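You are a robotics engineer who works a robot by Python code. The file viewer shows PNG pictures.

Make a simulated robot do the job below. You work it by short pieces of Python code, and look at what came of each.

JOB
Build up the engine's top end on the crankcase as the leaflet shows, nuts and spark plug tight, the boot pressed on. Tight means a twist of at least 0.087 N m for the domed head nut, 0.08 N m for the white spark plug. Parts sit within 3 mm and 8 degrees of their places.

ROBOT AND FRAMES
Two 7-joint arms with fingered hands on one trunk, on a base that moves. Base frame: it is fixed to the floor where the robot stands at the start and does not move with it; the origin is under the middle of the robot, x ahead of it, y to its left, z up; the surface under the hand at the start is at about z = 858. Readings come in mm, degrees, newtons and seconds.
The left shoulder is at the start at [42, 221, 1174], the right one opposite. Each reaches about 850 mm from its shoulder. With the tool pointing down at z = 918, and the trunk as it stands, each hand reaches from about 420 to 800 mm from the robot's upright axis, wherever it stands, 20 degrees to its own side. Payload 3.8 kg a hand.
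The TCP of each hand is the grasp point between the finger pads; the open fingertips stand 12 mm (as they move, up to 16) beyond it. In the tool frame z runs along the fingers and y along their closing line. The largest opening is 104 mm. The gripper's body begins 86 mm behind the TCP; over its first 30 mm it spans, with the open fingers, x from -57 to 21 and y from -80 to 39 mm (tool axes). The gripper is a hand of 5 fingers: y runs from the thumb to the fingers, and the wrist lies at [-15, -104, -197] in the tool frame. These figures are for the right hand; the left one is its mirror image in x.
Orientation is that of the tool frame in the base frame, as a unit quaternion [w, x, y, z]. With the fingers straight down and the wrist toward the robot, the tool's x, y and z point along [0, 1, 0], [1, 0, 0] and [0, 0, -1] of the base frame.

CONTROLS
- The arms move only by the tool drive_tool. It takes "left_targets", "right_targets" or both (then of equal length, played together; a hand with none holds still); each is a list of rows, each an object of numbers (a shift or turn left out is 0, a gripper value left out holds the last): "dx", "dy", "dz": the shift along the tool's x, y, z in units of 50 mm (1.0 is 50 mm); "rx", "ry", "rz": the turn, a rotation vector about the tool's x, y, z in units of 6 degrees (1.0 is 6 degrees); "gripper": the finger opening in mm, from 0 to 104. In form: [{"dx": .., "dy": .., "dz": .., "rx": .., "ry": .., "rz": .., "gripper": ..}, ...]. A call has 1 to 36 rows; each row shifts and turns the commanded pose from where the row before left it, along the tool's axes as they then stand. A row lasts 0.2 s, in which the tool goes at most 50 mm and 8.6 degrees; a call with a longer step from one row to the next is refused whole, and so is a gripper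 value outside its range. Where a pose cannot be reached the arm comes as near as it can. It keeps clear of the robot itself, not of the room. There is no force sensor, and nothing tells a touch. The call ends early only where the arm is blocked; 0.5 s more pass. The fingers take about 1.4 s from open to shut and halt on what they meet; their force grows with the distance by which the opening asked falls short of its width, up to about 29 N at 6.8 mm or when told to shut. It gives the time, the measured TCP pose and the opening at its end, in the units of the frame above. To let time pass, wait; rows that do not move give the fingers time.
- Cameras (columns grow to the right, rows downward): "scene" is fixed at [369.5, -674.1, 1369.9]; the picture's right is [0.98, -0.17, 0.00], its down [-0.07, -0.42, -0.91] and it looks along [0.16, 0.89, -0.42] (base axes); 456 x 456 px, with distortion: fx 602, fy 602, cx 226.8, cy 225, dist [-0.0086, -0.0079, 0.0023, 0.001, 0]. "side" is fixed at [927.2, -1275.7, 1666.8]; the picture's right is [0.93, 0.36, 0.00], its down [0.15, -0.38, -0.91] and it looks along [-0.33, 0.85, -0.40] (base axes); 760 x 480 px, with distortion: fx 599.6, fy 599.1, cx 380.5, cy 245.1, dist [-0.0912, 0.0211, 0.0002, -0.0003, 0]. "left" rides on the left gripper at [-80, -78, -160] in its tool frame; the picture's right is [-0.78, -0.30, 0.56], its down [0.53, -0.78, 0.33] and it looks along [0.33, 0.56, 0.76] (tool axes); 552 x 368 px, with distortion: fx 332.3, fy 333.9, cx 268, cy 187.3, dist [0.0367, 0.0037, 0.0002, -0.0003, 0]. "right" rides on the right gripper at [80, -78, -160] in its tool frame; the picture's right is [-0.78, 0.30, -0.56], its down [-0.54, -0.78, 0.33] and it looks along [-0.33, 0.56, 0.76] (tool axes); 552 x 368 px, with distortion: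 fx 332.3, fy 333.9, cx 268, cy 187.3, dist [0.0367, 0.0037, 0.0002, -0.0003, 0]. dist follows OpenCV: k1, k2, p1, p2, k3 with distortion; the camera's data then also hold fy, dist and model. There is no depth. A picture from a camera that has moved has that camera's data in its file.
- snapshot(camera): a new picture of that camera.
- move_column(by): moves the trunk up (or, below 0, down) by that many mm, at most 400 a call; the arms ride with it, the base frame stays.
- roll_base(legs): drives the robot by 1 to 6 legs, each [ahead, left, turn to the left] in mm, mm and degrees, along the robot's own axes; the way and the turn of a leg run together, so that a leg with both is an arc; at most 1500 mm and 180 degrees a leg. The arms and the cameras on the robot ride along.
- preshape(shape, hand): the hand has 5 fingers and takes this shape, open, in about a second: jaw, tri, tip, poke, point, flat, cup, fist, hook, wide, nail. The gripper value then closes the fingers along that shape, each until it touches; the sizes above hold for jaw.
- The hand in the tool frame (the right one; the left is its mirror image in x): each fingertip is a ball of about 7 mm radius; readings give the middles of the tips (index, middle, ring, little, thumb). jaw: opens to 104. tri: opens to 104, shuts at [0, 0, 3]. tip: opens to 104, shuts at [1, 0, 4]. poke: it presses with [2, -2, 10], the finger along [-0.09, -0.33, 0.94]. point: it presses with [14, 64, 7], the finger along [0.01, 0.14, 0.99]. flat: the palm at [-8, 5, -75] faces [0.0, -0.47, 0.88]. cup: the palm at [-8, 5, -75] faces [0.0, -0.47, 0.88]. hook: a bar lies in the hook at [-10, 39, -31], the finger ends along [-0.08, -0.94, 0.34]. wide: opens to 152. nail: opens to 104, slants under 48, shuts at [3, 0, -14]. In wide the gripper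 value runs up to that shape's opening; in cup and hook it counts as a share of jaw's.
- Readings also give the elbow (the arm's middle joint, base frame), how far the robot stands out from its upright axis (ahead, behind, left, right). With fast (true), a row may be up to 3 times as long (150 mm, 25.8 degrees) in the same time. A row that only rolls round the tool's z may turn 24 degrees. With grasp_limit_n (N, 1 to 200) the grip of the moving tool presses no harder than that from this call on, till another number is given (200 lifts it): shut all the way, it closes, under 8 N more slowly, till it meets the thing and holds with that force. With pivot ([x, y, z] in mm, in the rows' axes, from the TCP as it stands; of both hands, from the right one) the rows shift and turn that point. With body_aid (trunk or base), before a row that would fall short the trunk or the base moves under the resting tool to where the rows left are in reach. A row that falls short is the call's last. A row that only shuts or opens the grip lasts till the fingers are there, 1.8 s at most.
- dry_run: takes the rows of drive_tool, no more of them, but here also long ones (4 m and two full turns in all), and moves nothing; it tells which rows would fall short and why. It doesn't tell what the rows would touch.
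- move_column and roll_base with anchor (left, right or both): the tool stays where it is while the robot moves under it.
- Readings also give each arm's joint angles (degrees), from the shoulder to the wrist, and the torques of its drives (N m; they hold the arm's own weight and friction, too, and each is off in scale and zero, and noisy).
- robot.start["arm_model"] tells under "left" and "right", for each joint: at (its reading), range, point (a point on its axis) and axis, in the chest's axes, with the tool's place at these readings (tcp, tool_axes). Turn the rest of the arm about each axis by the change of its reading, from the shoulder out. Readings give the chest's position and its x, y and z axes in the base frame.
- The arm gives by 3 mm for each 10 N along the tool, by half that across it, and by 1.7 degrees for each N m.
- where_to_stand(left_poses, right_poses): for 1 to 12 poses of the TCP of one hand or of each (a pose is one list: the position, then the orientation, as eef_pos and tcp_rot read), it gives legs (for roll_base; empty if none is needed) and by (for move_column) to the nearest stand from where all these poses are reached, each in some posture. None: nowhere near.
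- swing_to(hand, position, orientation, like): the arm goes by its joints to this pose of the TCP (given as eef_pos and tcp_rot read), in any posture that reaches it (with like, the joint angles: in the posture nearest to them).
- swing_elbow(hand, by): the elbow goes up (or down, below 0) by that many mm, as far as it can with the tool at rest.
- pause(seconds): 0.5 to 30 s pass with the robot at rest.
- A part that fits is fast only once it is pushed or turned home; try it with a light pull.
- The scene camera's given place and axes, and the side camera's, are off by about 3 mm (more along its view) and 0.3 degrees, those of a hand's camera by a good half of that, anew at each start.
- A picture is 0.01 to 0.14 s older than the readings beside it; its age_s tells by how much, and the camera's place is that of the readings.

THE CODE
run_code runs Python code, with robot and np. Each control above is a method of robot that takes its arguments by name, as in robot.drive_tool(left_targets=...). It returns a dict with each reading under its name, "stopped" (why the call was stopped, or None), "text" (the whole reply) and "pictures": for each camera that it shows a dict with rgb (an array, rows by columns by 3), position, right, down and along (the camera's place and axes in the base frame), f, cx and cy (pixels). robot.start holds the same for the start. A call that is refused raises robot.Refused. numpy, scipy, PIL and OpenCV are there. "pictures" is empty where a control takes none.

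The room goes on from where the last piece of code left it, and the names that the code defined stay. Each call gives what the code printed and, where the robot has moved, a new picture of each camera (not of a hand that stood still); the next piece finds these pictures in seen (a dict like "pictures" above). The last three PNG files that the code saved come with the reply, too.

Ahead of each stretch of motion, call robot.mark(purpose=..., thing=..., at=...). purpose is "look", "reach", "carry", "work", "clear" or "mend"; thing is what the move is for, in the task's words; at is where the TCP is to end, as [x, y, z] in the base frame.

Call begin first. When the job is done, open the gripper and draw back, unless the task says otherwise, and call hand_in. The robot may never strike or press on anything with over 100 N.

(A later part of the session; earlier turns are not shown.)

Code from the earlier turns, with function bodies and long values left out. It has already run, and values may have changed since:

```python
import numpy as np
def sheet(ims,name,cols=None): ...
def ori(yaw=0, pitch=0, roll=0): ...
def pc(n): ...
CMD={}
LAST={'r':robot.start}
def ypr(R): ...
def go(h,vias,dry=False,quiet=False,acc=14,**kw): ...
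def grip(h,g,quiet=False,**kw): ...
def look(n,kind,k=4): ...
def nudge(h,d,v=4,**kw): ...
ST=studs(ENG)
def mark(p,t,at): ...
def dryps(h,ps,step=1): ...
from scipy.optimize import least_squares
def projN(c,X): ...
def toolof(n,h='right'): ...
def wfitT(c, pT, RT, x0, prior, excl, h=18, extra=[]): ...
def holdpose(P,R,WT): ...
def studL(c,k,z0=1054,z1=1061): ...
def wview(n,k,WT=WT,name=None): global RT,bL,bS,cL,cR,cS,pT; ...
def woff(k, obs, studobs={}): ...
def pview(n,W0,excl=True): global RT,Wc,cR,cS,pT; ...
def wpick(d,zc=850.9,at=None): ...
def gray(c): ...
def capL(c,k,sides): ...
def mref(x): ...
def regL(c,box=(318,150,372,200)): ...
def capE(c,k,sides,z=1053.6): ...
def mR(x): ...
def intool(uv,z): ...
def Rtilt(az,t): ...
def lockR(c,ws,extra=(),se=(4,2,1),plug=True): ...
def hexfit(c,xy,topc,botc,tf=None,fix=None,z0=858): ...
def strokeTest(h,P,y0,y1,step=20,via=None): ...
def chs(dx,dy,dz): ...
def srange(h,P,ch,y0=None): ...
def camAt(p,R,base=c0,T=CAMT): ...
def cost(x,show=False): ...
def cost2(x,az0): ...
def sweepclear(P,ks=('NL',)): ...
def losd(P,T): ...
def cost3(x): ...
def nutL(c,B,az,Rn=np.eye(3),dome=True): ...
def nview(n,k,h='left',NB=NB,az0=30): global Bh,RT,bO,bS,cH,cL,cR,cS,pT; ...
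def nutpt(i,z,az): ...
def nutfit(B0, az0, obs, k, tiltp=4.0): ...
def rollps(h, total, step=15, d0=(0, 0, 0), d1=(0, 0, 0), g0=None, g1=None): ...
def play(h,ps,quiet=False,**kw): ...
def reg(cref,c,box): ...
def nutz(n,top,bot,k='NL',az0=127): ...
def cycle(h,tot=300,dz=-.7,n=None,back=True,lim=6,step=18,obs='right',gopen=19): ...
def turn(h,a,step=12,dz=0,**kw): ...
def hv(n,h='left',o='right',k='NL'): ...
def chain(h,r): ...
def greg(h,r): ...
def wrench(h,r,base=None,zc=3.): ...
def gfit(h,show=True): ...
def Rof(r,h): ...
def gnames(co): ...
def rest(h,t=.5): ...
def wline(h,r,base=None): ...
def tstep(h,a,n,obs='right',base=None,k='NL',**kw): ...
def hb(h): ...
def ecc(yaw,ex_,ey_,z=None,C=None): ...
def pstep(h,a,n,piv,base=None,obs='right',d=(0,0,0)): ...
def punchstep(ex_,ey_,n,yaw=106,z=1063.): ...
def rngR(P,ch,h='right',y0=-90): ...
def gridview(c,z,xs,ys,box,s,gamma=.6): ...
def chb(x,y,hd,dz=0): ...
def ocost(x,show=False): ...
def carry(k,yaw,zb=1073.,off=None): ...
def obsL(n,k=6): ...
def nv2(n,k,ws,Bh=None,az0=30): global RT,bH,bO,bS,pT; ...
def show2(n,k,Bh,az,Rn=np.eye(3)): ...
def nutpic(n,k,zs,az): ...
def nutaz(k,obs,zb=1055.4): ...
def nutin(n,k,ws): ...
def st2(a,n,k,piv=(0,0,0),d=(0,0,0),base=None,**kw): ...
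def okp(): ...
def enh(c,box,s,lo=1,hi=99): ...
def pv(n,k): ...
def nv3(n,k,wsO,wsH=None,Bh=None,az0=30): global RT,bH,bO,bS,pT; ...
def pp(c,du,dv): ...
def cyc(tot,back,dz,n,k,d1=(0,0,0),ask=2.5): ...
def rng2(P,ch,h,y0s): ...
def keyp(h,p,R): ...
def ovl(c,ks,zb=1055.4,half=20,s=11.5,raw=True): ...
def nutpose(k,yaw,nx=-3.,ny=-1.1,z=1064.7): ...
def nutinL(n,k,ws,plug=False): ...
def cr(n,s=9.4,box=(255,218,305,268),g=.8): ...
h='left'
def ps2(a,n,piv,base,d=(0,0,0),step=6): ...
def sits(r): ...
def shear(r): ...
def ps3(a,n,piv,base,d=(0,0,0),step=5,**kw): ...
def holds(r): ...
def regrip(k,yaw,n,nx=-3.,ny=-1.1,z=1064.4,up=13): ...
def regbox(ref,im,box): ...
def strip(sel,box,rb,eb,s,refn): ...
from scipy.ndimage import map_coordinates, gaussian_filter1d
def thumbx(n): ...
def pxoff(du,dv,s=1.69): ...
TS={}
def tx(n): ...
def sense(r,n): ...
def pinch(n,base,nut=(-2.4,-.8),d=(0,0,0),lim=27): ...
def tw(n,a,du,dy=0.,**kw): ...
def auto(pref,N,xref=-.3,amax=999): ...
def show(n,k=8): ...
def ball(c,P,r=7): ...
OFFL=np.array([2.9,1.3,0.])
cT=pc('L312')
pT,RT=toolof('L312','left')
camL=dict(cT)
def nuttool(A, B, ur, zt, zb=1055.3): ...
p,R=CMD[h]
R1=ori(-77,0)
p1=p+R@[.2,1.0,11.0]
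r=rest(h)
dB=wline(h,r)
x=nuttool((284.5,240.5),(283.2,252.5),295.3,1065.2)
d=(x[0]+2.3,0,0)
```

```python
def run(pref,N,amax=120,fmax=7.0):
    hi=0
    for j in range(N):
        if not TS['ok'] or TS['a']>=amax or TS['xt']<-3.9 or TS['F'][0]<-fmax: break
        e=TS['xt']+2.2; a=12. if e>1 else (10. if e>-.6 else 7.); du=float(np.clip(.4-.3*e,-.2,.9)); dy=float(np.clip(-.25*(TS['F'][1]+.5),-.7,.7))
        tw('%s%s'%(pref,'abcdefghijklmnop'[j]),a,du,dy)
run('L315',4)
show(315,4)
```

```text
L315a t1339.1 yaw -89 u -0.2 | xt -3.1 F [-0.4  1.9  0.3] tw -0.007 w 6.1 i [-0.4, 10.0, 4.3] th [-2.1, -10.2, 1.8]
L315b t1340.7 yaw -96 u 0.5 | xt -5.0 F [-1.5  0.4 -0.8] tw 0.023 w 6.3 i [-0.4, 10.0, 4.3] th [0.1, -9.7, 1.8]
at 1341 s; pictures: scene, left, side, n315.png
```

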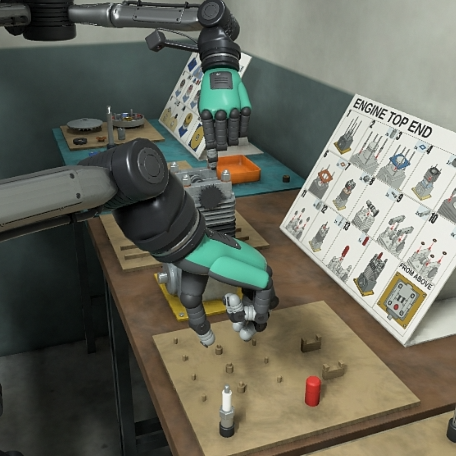

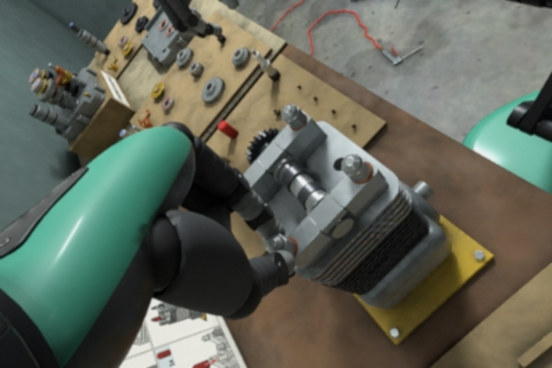

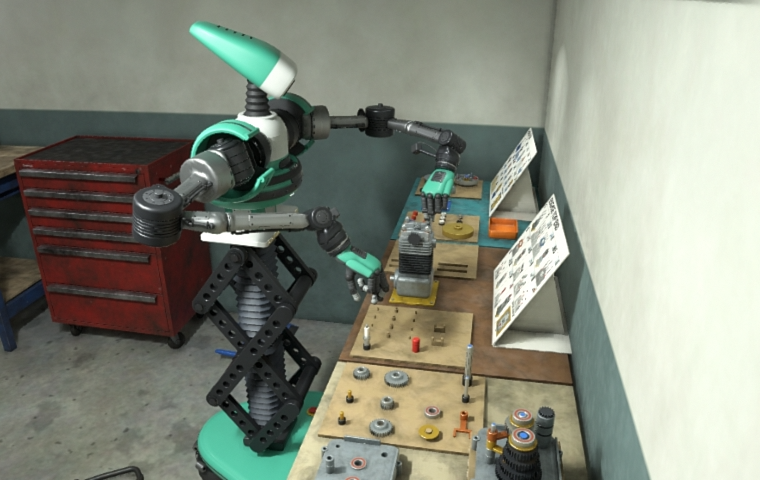

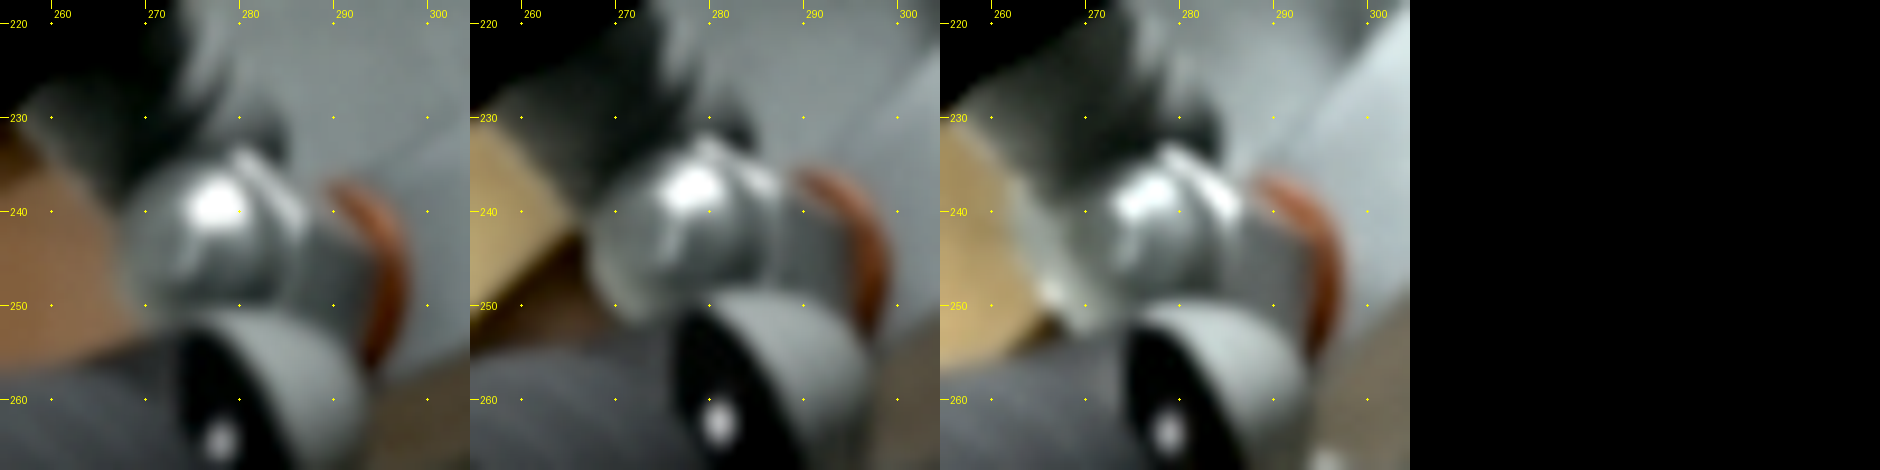

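```python
def tx(n):
    g=pc(n)['rgb'].astype(float).mean(2); E=[]
    for v in range(255,260):
        us=np.arange(275,292,.1); y=np.log(map_coordinates(g,[np.full_like(us,v),us],order=3).clip(1)+25); d=gaussian_filter1d(y,6,order=1); E.append(us[d.argmax()])
    return -(np.median(E)-283.8)*.72
print([(n,round(tx(n),1)) for n in ['L306','L306b','L307','L308a','L308b','L309a','L309b','L310a','L314','L315a','L315b']])
def run(pref,N,amax=125,fmax=7.0,xr=-1.3):
    for j in range(N):
        if not TS['ok'] or TS['a']>=amax or TS['xt']<-3.6 or TS['F'][0]<-fmax: break
        e=TS['xt']-xr; a=12. if e>1 else (10. if e>-.7 else 7.); du=float(np.clip(.45-.3*e,-.2,.9)); dy=float(np.clip(-.25*(TS['F'][1]+.5),-.7,.7))
        tw('%s%s'%(pref,'abcdefghijklmnop'[j]),a,du,dy)
TS['xt']=tx('L315b'); TS['ok']=True
run('L316',4)
show(316,4)
```

```text
[('L306', np.float64(0.3)), ('L306b', np.float64(-1.7)), ('L307', np.float64(-1.3)), ('L308a', np.float64(-1.7)), ('L308b', np.float64(-1.9)), ('L309a', np.float64(-1.4)), ('L309b', np.float64(-0.7)), ('L310a', np.float64(-0.4)), ('L314', np.float64(1.8)), ('L315a', np.float64(-1.4)), ('L315b', np.float64(1.0))]
L316a t1345.5 yaw -108 u 0.3 | xt -1.3 F [-2.2 -0.1 -1.5] tw 0.045 w 6.1 i [-0.4, 10.0, 4.3] th [-1.4, -10.0, 2.1]
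L316b t1346.2 yaw -118 u 0.7 | xt -1.6 F [-1.9  0.5 -1.1] tw 0.017 w 6.1 i [-0.4, 10.0, 4.3] th [-1.8, -9.9, 1.8]
L316c t1347.1 yaw -128 u 1.2 | xt 1.1 F [-2.9 -0.4 -1.4] tw 0.007 w 6.0 i [-1.1, 8.0, 3.3] th [1.0, -7.4, 2.9]
L316d t1347.9 yaw -140 u 1.0 | xt 1.4 F [-2.4 -1.2 -1.7] tw 0.019 w 6.1 i [-1.1, 8.0, 3.3] th [1.0, -7.4, 2.9]
at 1348 s; pictures: scene, left, side, n316.png
```

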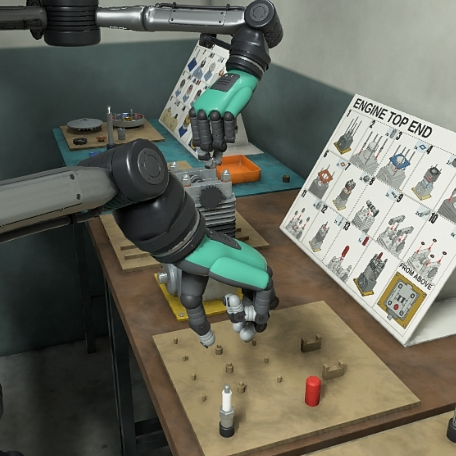

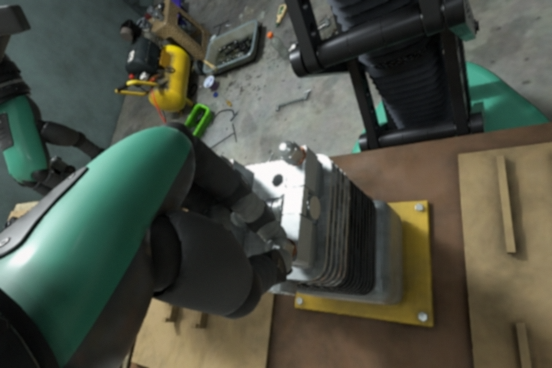

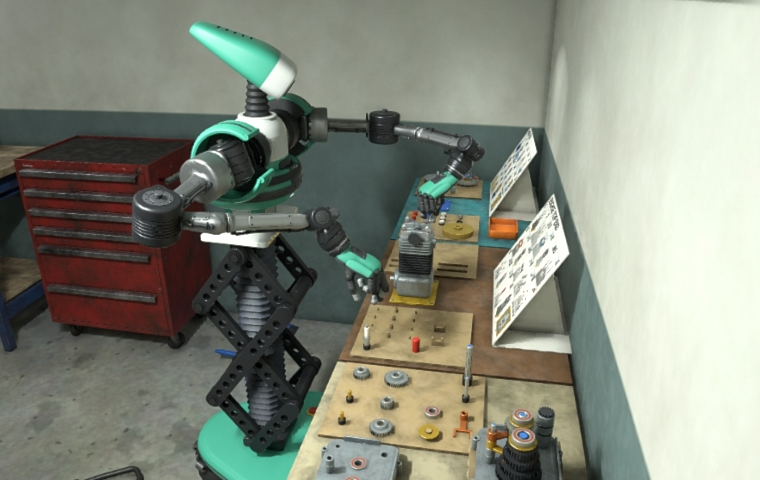

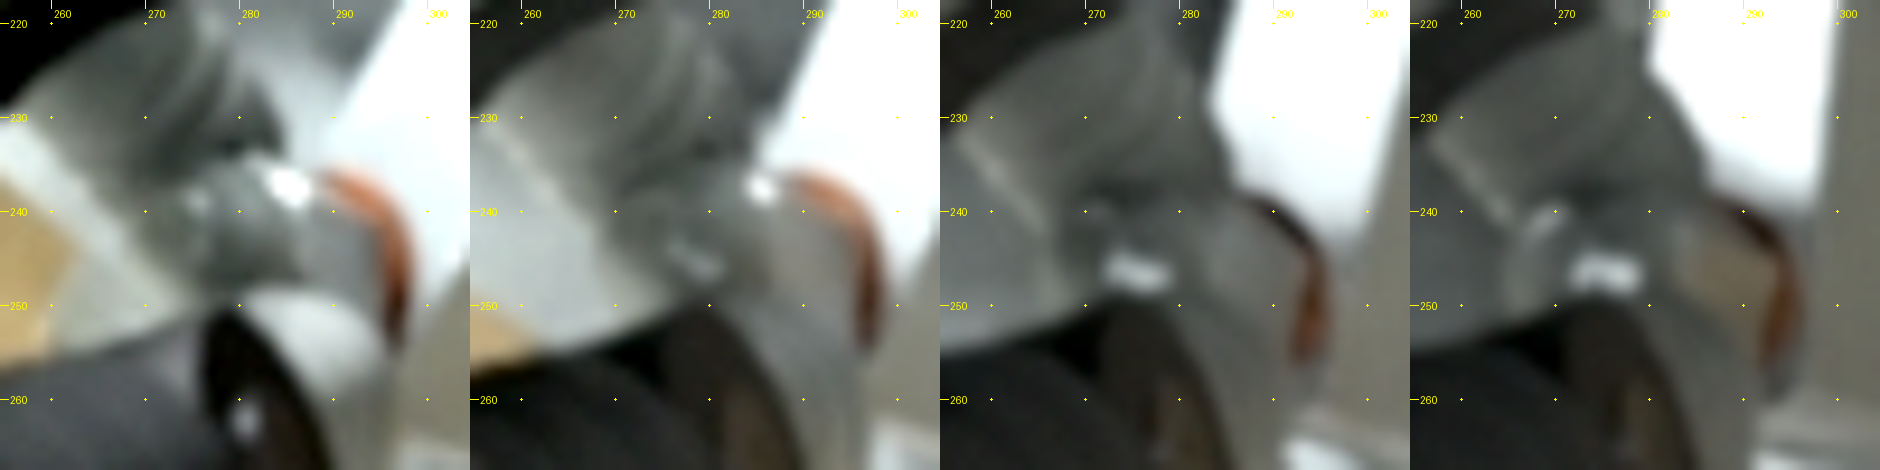

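```python
run('L317',4,amax=115)
show(317,4); print(LAST['r']['left_joint angles'])
```

```text
L317a t1350.2 yaw -152 u 0.8 | xt -2.4 F [-4.3  0.6 -0.8] tw -0.003 w 4.7 i [-1.1, 8.0, 3.3] th [-2.1, -8.4, 1.7]
L317b t1351.7 yaw -159 u 1.6 | xt -3.5 F [-5.   1.7 -2.3] tw 0.020 w 4.4 i [-1.1, 8.0, 3.3] th [-3.0, -7.9, 2.1]
L317c t1352.5 yaw -166 u 2.5 | xt -2.4 F [-4.1  0.6 -2.5] tw 0.066 w 4.5 i [-1.4, 7.4, 4.4] th [-2.4, -8.2, 1.8]
L317d t1353.4 yaw -173 u 3.3 | xt 5.3 F [ 0.3 -1.6 -0.2] tw 0.022 w 3.5 i [-1.2, 6.6, 4.0] th [6.1, -5.3, -0.1]
[94.0, 3.1, -98.4, 43.7, 120.8, -115.3, -139.4]
at 1354 s; pictures: scene, left, side, n317.png
```

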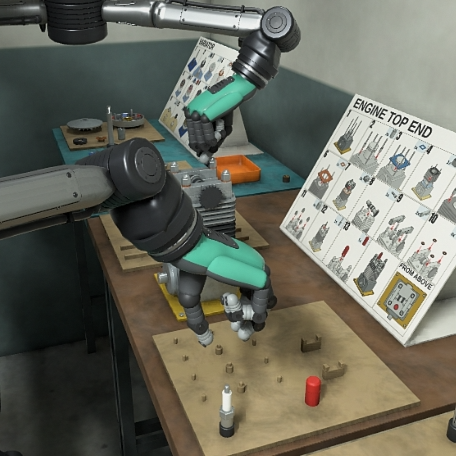

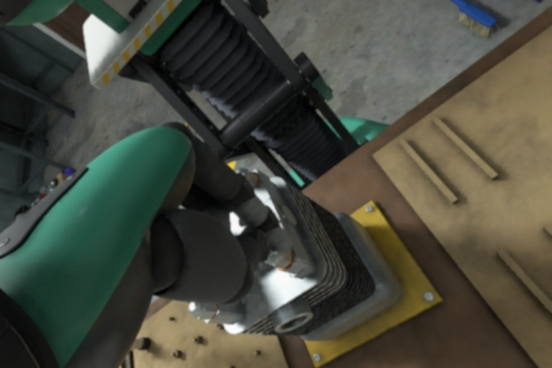

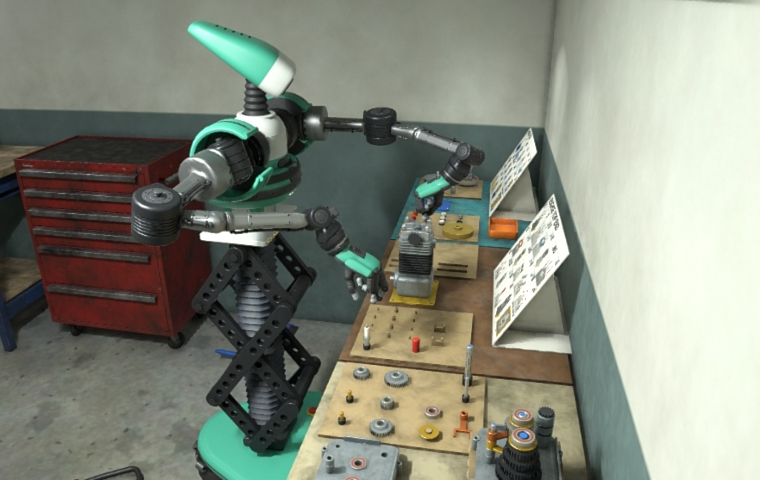

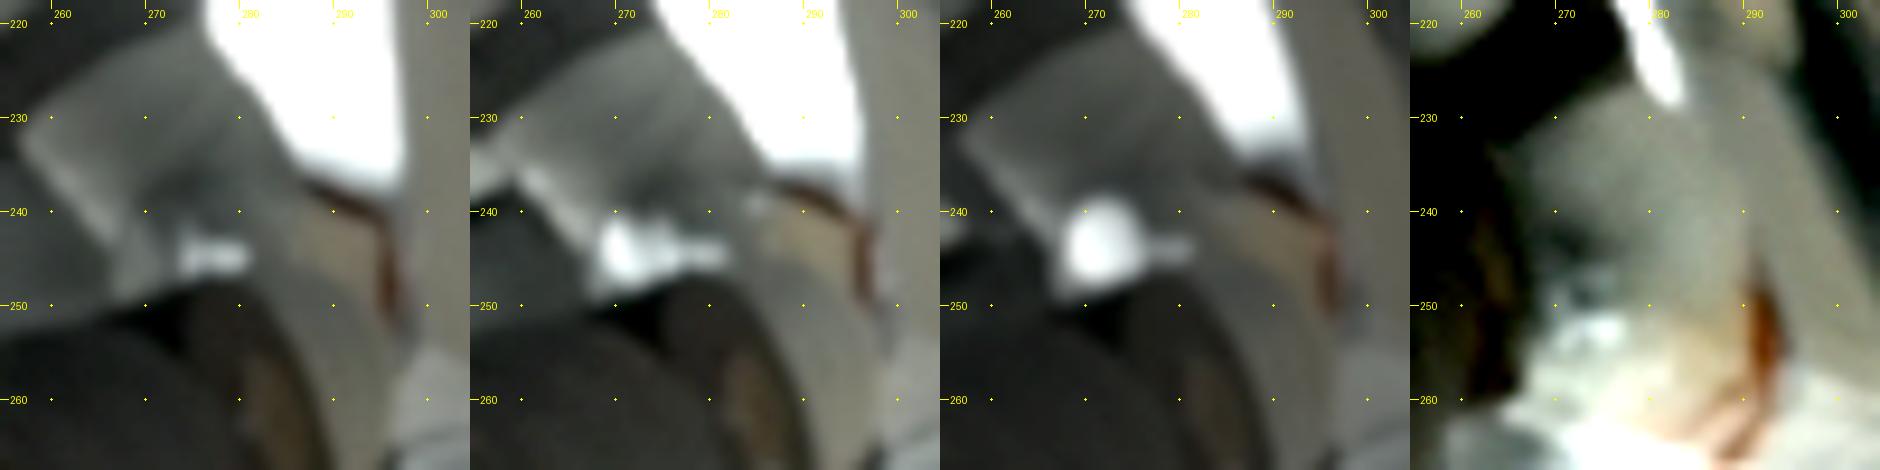

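```python
look('L318',h,2); print('thumb',tx('L318'))
im=pc('L318')['rgb'].astype(float); d=np.abs(im[225:290,235:300]-pc('L317d')['rgb'][225:290,235:300]).mean(); print('change',d)
mark('work','domed head nut',CMD[h][0]+OFFL)
p0,R0=CMD[h]
if d<6:
    r=grip(h,24,quiet=True); up=0
else:
    r=nudge(h,[0,0,14],v=8,quiet=True); r=grip(h,24,quiet=True); up=14
wline(h,r); look('L318b',h,6)
sheet([cr('L317d'),cr('L318'),cr('L318b',box=(255,225,305,275))],'n318.png',3)
```

```text
thumb 5.255999999999762
change 6.9790138067061145
Traceback (most recent call last):
  File "code577", line 8, in <module>
    r=nudge(h,[0,0,14],v=8,quiet=True); r=grip(h,24,quiet=True); up=14
  File "code28", line 2, in nudge
    def nudge(h,d,v=4,**kw): return go(h,[dict(p=CMD[h][0]+np.array(d,float),v=v)],**kw)
                                    ~~^^^^^^^^^^^^^^^^^^^^^^^^^^^^^^^^^^^^^^^^^^^^^^^^^^
  File "code575", line 8, in run
    for j in range(N):
             ~~~~~^^^
TypeError: 'list' object cannot be interpreted as an integer
at 1354 s; pictures: none, as the robot has not moved
```

```python
import dis, types
runT=run
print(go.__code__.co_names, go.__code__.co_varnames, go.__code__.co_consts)
dis.dis(go)
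new=['show','sense','pinch','tw','auto','tx','cr','ovl','strip','ball','obs','off','ref','D','U','L','AZ','TS','CR','holds','sits','shear','h','regrip','az','b1','lv','M','th','t','run','ps2','ps3','keyp','rng2','nutc','dS','SS','pL','pR','P','vr','vl','nr','nl','bA','bB','Rz','cs','cd','bL','sel','names','Ls','P_','L1','L2','cur','cT','camL','xF','d','im','x','ks','bs','R_','bx','bi','r','a','b','c','p','R','p0','R0','p1','R1','v','k','n','ims','ps','vias','s1','s2','e','i','j','last','key','t0']
for nm,f in list(globals().items()):
    if isinstance(f,types.FunctionType):
        fn=f.__code__.co_filename
        if fn.startswith('code') and int(fn[4:])<505:
            used=set()
            def walk(co):
                for ins in dis.get_instructions(co):
                    if ins.opname=='LOAD_GLOBAL': used.add(ins.argval)
                for k_ in co.co_consts:
                    if isinstance(k_,types.CodeType): walk(k_)
            walk(f.__code__); u_=used&set(new)
            if u_: print(nm,fn,u_)
```

```text
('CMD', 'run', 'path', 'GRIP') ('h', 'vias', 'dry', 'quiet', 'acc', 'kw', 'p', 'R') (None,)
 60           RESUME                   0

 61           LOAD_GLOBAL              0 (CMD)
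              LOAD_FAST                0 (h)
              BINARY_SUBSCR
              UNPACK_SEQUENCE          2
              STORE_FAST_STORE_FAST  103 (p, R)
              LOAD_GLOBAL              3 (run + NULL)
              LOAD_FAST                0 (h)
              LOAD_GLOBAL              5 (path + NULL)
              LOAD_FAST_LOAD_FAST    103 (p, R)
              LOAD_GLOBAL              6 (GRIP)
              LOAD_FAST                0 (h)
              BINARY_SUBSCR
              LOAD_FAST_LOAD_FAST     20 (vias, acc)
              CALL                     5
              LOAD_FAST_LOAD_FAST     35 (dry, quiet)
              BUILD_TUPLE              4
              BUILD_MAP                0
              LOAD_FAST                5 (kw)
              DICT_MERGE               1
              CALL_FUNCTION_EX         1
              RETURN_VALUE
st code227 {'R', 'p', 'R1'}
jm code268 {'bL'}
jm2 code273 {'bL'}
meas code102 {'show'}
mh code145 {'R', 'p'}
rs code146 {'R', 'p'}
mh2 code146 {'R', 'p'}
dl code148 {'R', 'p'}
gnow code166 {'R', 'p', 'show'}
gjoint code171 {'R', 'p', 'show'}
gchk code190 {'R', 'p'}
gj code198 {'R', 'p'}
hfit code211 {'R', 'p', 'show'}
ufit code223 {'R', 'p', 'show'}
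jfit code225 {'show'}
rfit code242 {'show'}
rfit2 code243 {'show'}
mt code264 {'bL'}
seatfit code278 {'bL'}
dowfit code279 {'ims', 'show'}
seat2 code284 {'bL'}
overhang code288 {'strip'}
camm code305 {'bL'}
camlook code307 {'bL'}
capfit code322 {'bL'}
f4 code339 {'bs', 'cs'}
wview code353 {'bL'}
at 1354 s; pictures: none, as the robot has not moved
```

```python
def run(h,ps,dry=False,quiet=False,**kw):
    if dry: print(len(ps),dryps(h,ps)[:300]); return ps
    for i in range(0,len(ps),36): r=play(h,ps[i:i+36],quiet=quiet,**kw)
    return r
r=grip(h,24,quiet=True); wline(h,r); look('L318b',h,6)
sheet([cr('L317d'),cr('L318'),cr('L318b',box=(255,225,305,275))],'n318.png',3)
```

```text
1355.0 yaw -173 w 24.9 F [-0.1 -0.1  0.1] Mxy [ 0. -0.] twist -0.055 [0.7, 19.4, 3.3] [8.4, -4.2, -48.6] [0.4, -21.2, 3.0] z 1066.1
at 1355 s; pictures: scene, left, side, n318.png
```

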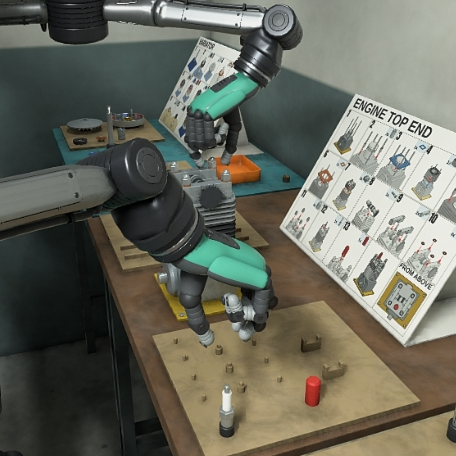

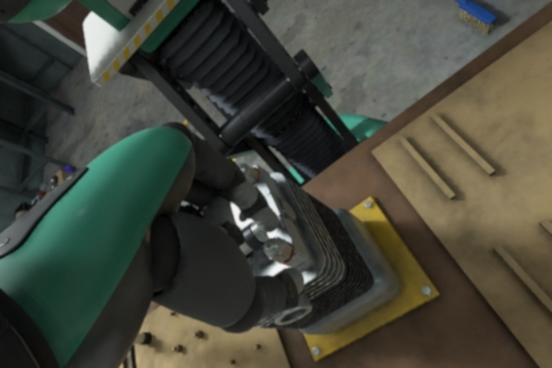

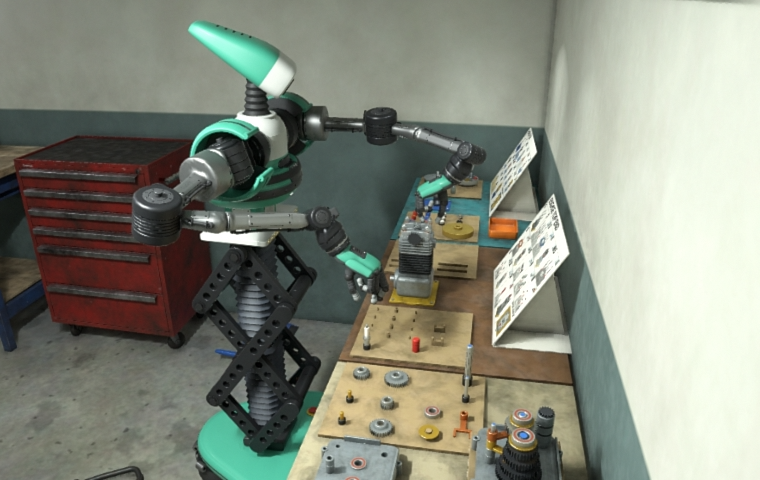

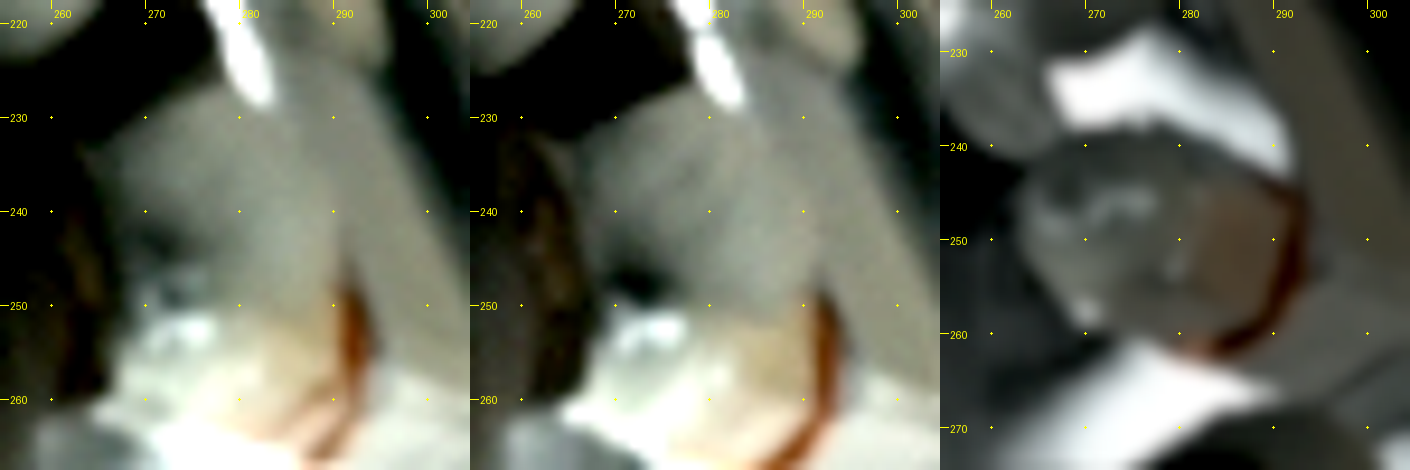

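```python
x=nuttool((282.5,243),(280,254.5),293.7,1065.6); azFL=-173+x[2]+30+120; print(azFL)
OFFL=np.array([*ST['FL'],1065.4])-ori(-77,0)@[-1.2,-.5,0]-np.array([499.34,214.26,1065.4]); print(OFFL)
p,R=nutpose('FL',azFL-1,-3.0,-.8,1065.5); p0,R0=CMD[h]
ps=rollps(h,-(azFL-1+173),22,d1=p-p0)
r=play(h,ps,quiet=True); r=rest(h); dB=wline(h,r); print(CMD[h][0]-p,ypr(CMD[h][1]))
look('L319',h,6)
sheet([cr('L319'),cr('L305'),cr('L313')],'n319.png',3)
```

```text
nut [0.3 0. ] lag -39.5 res [ 0.7 -0.2  0.2  0.2 -0.9]
-62.53407231453531
[0.92 2.18 0.  ]
1357.5 yaw -63 w 24.9 F [-0.  -0.1 -0.1] Mxy [-0. -0.] twist 0.035 [0.7, 19.4, 3.3] [8.6, -4.2, -46.9] [0.1, -20.0, 3.4] z 1066.7
[0. 0. 0.] [-63.53   0.     0.  ]
at 1358 s; pictures: scene, left, side, n319.png
```

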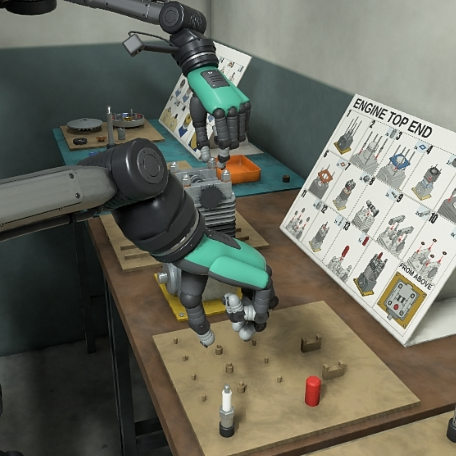

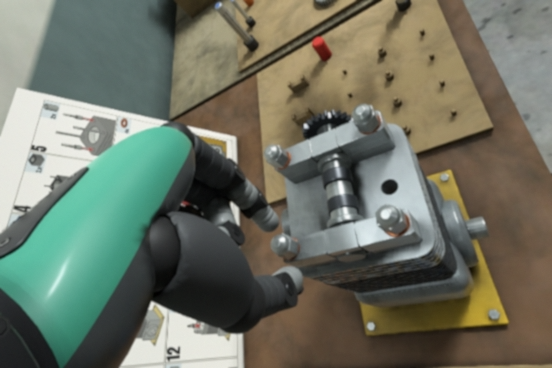

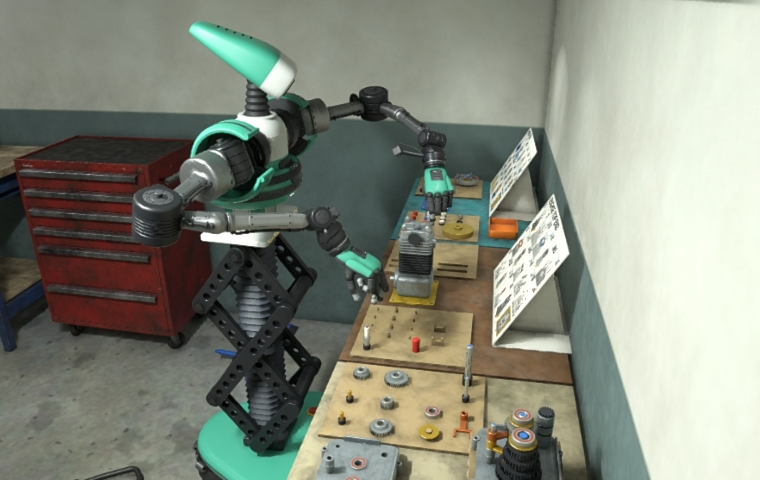

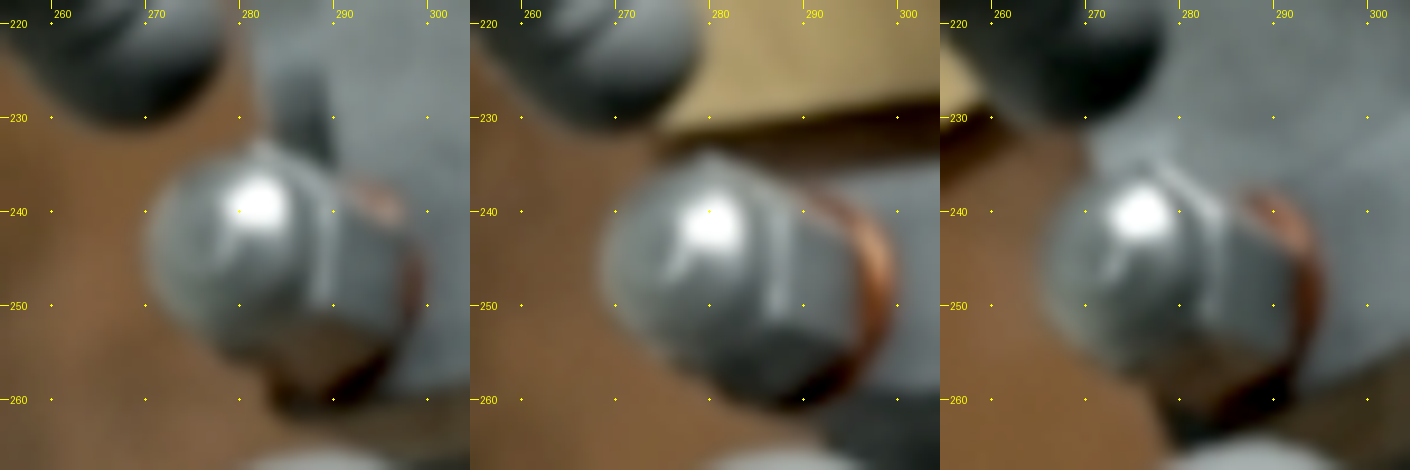

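```python
x=nuttool((289.8,238),(288.8,250),300.3,1065.8)
def runT(pref,N,amax=125,fmax=7.0,xr=-1.3):
    for j in range(N):
        if not TS['ok'] or TS['a']>=amax or TS['xt']<-3.6 or TS['xt']>3.5 or TS['F'][0]<-fmax: break
        e=TS['xt']-xr; a=12. if e>1.5 else (9. if e>-1 else 7.); du=float(np.clip(.45-.3*e,-.1,.9))+(1.2 if TS['a']==0 else 0); dy=float(np.clip(-.25*(TS['F'][1]+.5),-.7,.7))
        tw('%s%s'%(pref,'abcdefghijklmnop'[j]),a,du,dy)
if pinch('L320',dB,nut=(-2.6,-.8),d=(x[0]+3.1,x[1]+.8,0),lim=27) and TS['t'][0][1]-TS['t'][4][1]>16: runT('L320',4)
show(320)
```

```text
nut [-4.5 -0.8] lag -28.5 res [ 0.2 -0.1  0.1  0.1 -0.3]
L320 t1359.2 yaw -64 u 0.0 | xt 0.5 F [-0.2 -1.2 -0.4] tw -0.004 w 5.1 i [-0.5, 8.1, 3.6] th [-1.3, -11.2, 1.7]
L320a t1360.1 yaw -76 u 1.1 | xt 1.1 F [-1.5 -0.9 -1.4] tw -0.014 w 4.5 i [-0.5, 8.1, 3.6] th [0.2, -11.2, 2.7]
L320b t1360.9 yaw -88 u 1.0 | xt 2.8 F [-1.4 -0.7  0.6] tw -0.075 w 4.4 i [-0.5, 8.1, 3.6] th [2.0, -10.8, 2.1]
L320c t1361.9 yaw -100 u 0.9 | xt 1.8 F [-2.1 -0.8 -0.8] tw 0.025 w 4.3 i [-0.5, 8.1, 3.6] th [2.0, -10.8, 2.1]
L320d t1362.7 yaw -112 u 0.8 | xt -1.3 F [-3.9 -0.5 -1.6] tw 0.013 w 4.3 i [-0.8, 8.7, 3.7] th [-1.8, -12.2, 2.4]
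at 1363 s; pictures: scene, left, side, n320.png
```

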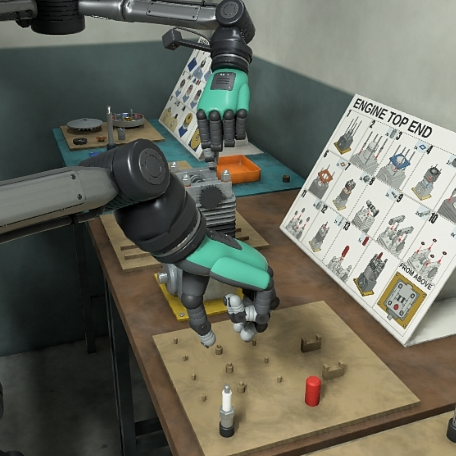

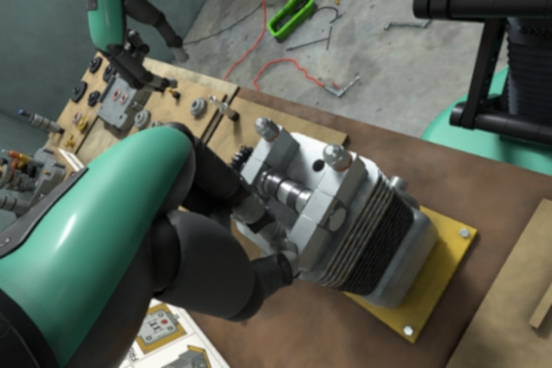

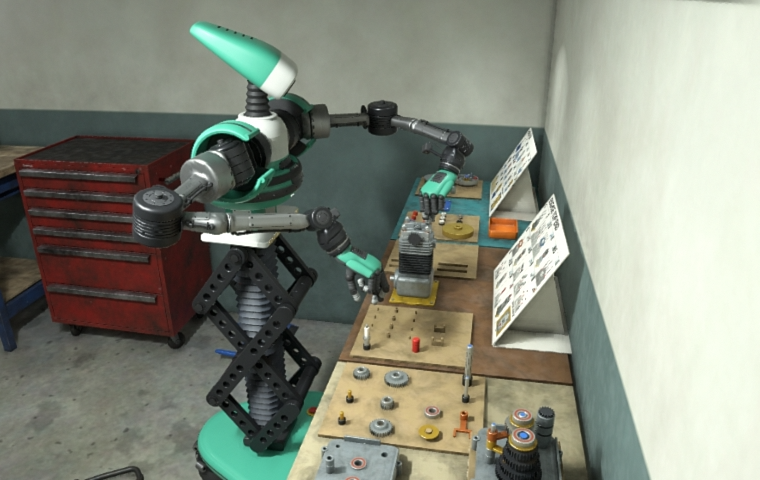

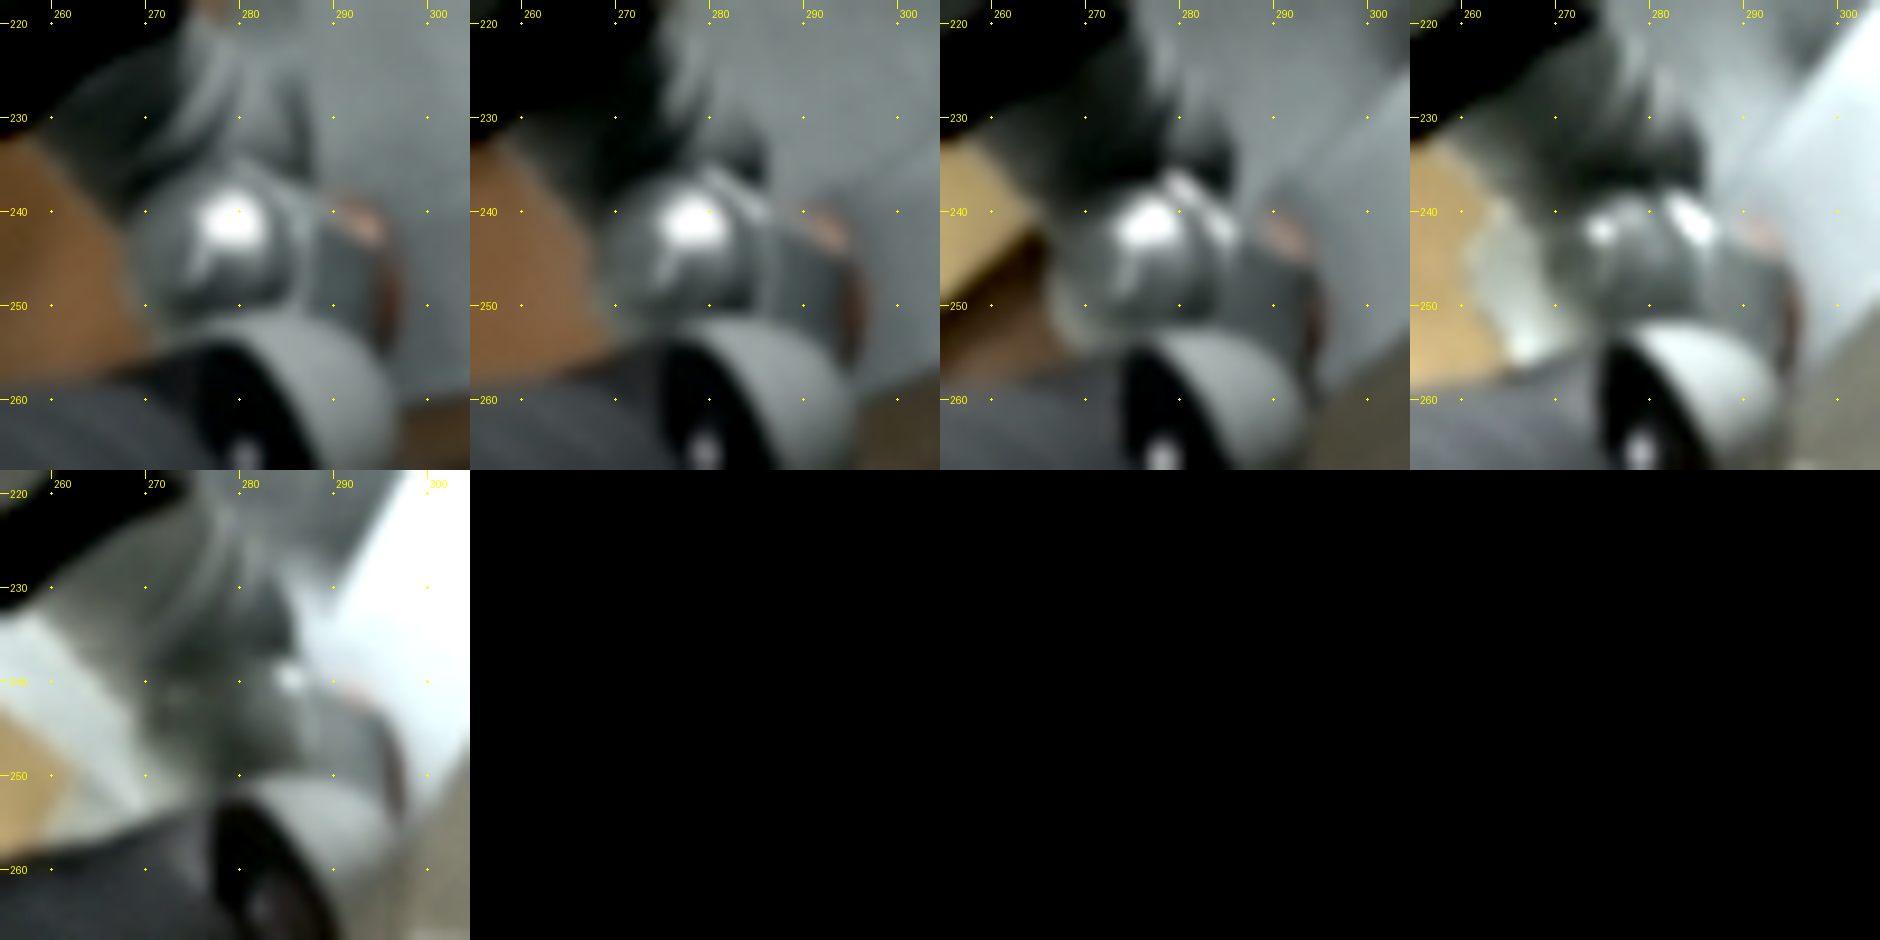

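```python
runT('L321',4)
show(321,4)
```

```text
L321a t1363.4 yaw -121 u 1.3 | xt -1.3 F [-3.8 -0.1 -1. ] tw -0.009 w 4.3 i [-0.8, 8.7, 3.7] th [-1.8, -12.2, 2.4]
L321b t1364.2 yaw -130 u 1.7 | xt -1.6 F [-3.7  1.  -0.5] tw 0.059 w 3.8 i [-2.2, 5.3, 3.5] th [-2.3, -8.9, 2.3]
L321c t1365.0 yaw -139 u 2.2 | xt -2.5 F [-4.7  0.5 -1.2] tw 0.018 w 3.5 i [-2.2, 5.3, 3.5] th [-2.3, -8.9, 2.3]
L321d t1365.7 yaw -146 u 3.1 | xt -2.6 F [-5.6  1.  -1.8] tw 0.034 w 2.1 i [-1.7, 5.2, 3.6] th [-2.3, -8.9, 2.3]
at 1366 s; pictures: scene, left, side, n321.png
```

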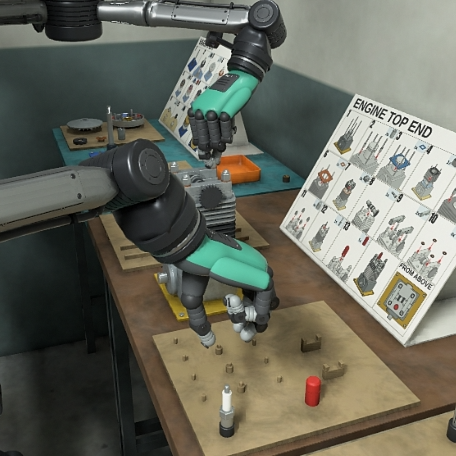

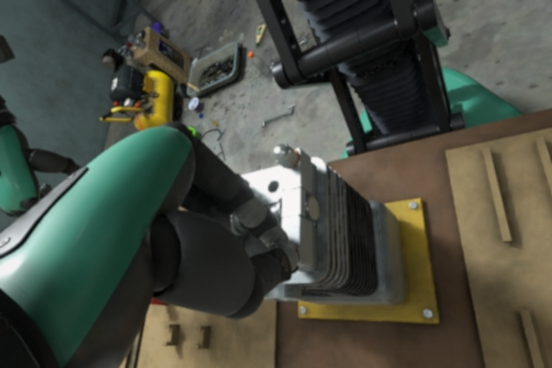

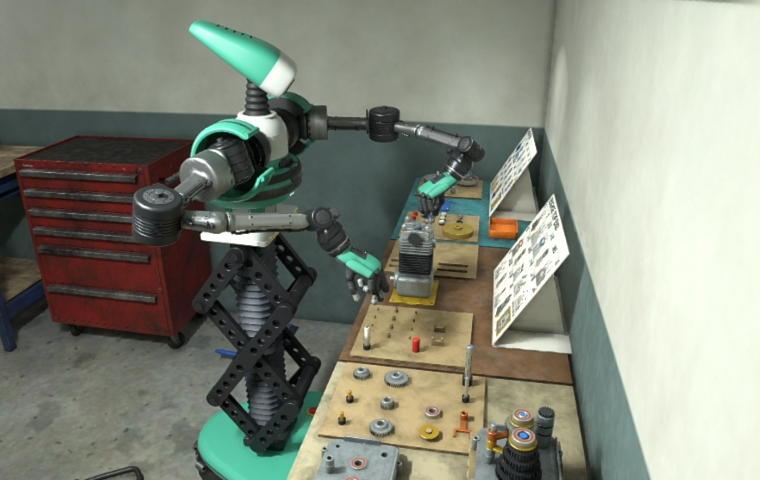

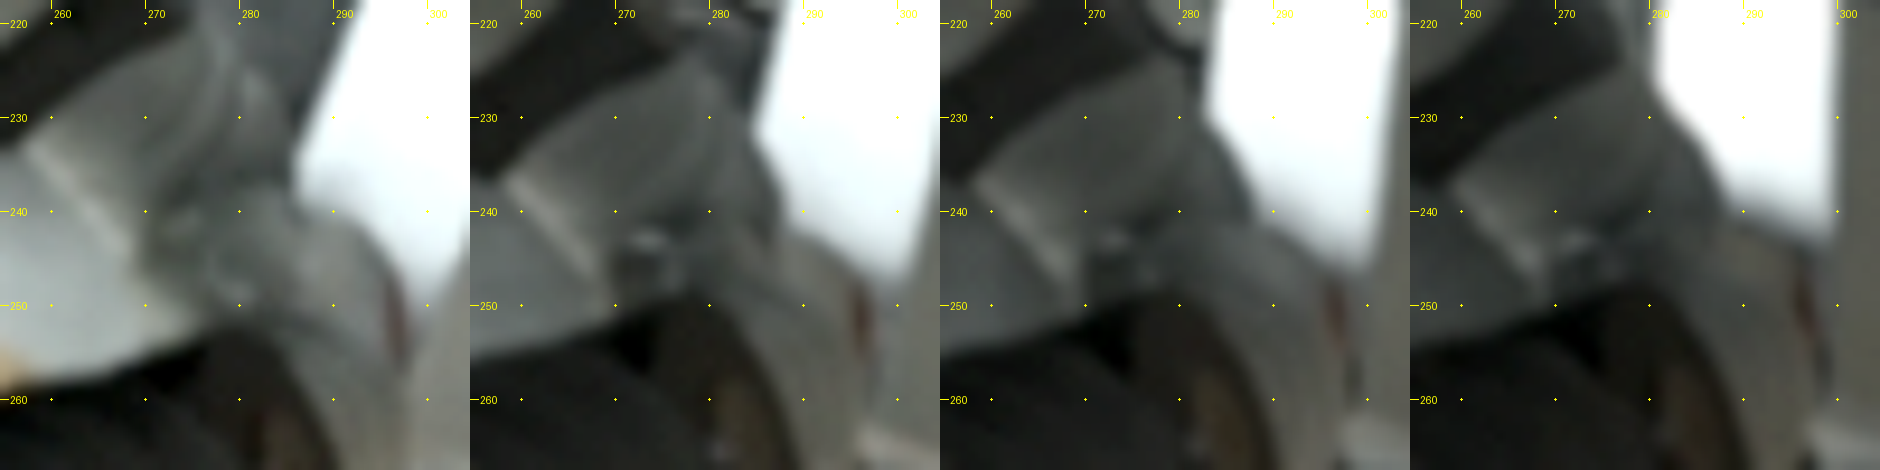

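```python
r=grip(h,24,quiet=True); wline(h,r,dB); look('L322',h,8)
sheet([cr('L322',box=(255,225,305,275)),cr('L318b',box=(255,225,305,275)),cr('L311',box=(255,225,305,275))],'n322.png',3)
```

```text
1367.2 yaw -145 w 26.0 F [ 0.  -0.1 -0.1] Mxy [ 0. -0.] twist -0.029 [-0.1, 19.9, 4.5] [9.1, -4.1, -48.3] [0.6, -19.1, 2.7] z 1064.3
at 1367 s; pictures: scene, left, side, n322.png
```

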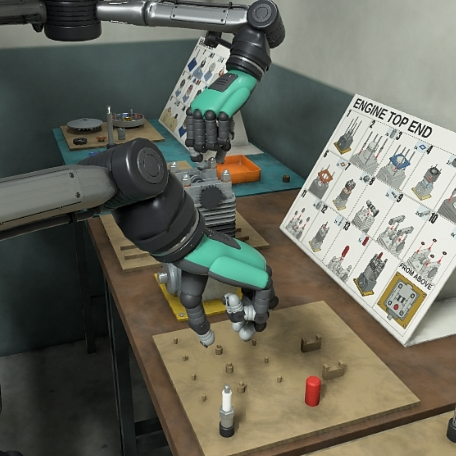

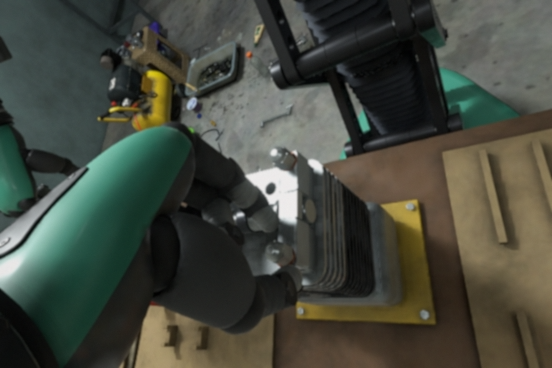

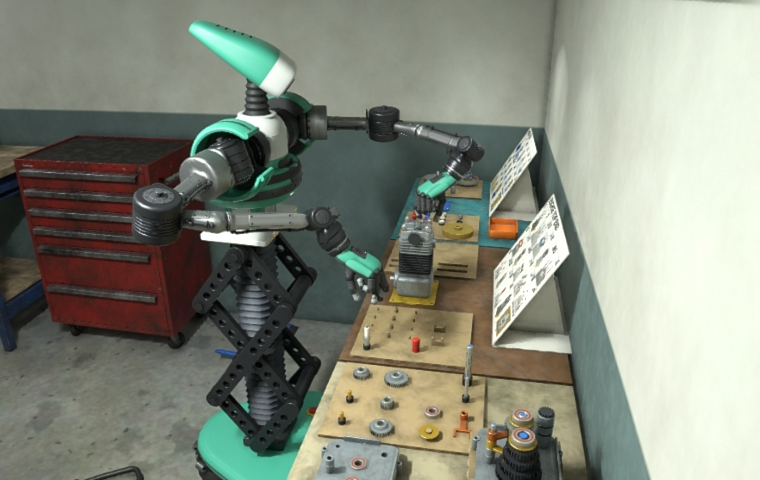

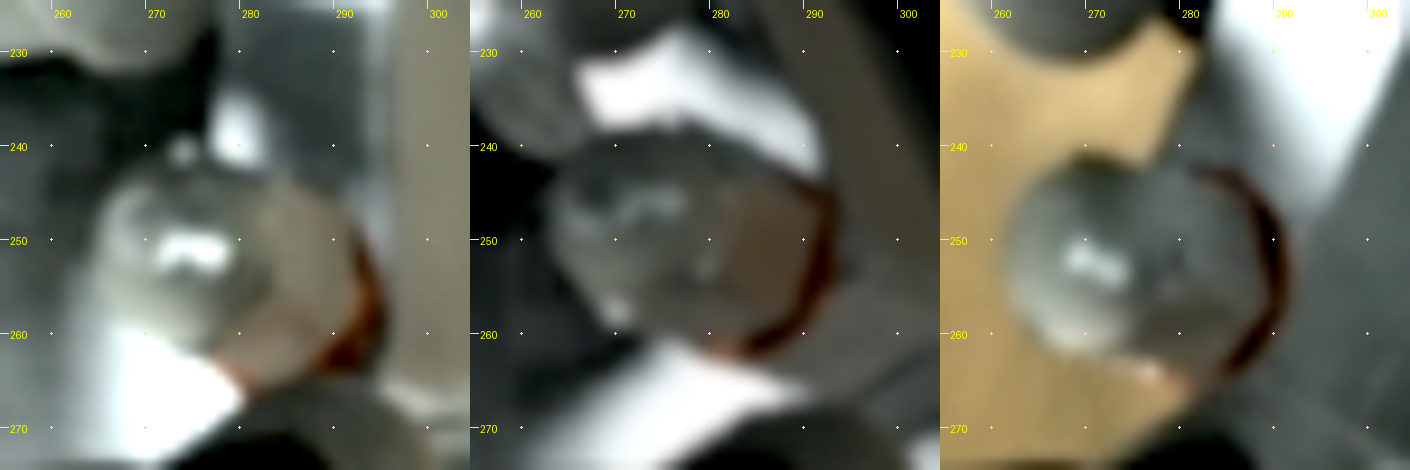

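```python
x=nuttool((283,244.5),(283.5,256),295.5,1065.0); azFL=ypr(CMD[h][1])[0]+x[2]+30+60; print(azFL)
OFFL=np.array([*ST['FL'],1065.4])-ori(-63.5,0)@[-4.5,-.8,0]-p[:3]*[1,1,0]-[0,0,1065.4]; print(OFFL)
OFFL=np.array([.6,1.6,0.])
def back(k,yaw,n,nx=-3.,ny=-.8,z=1065.5):
    global dB
    p,R=nutpose(k,yaw,nx,ny,z); p0,R0=CMD[h]; a=(yaw-ypr(R0)[0])%360
    play(h,rollps(h,-a,22,d1=p-p0),quiet=True); r=rest(h); dB=wline(h,r); look(n,h,6)
    sheet([cr(n),cr('L305'),cr('L319')],'n%s.png'%n[1:],3)
back('FL',azFL-1,'L323')
```

```text
nut [ 0.2 -3.6] lag -18.2 res [ 0.4 -0.3  0.6  0.3 -1. ]
-73.72077707062655
[2.26 2.85 0.  ]
1369.6 yaw -75 w 26.0 F [-0.1  0.1  0.1] Mxy [ 0. -0.] twist 0.043 [-0.1, 19.9, 4.5] [9.1, -4.1, -48.3] [0.6, -19.1, 2.7] z 1064.6
at 1370 s; pictures: scene, left, side, n323.png
```

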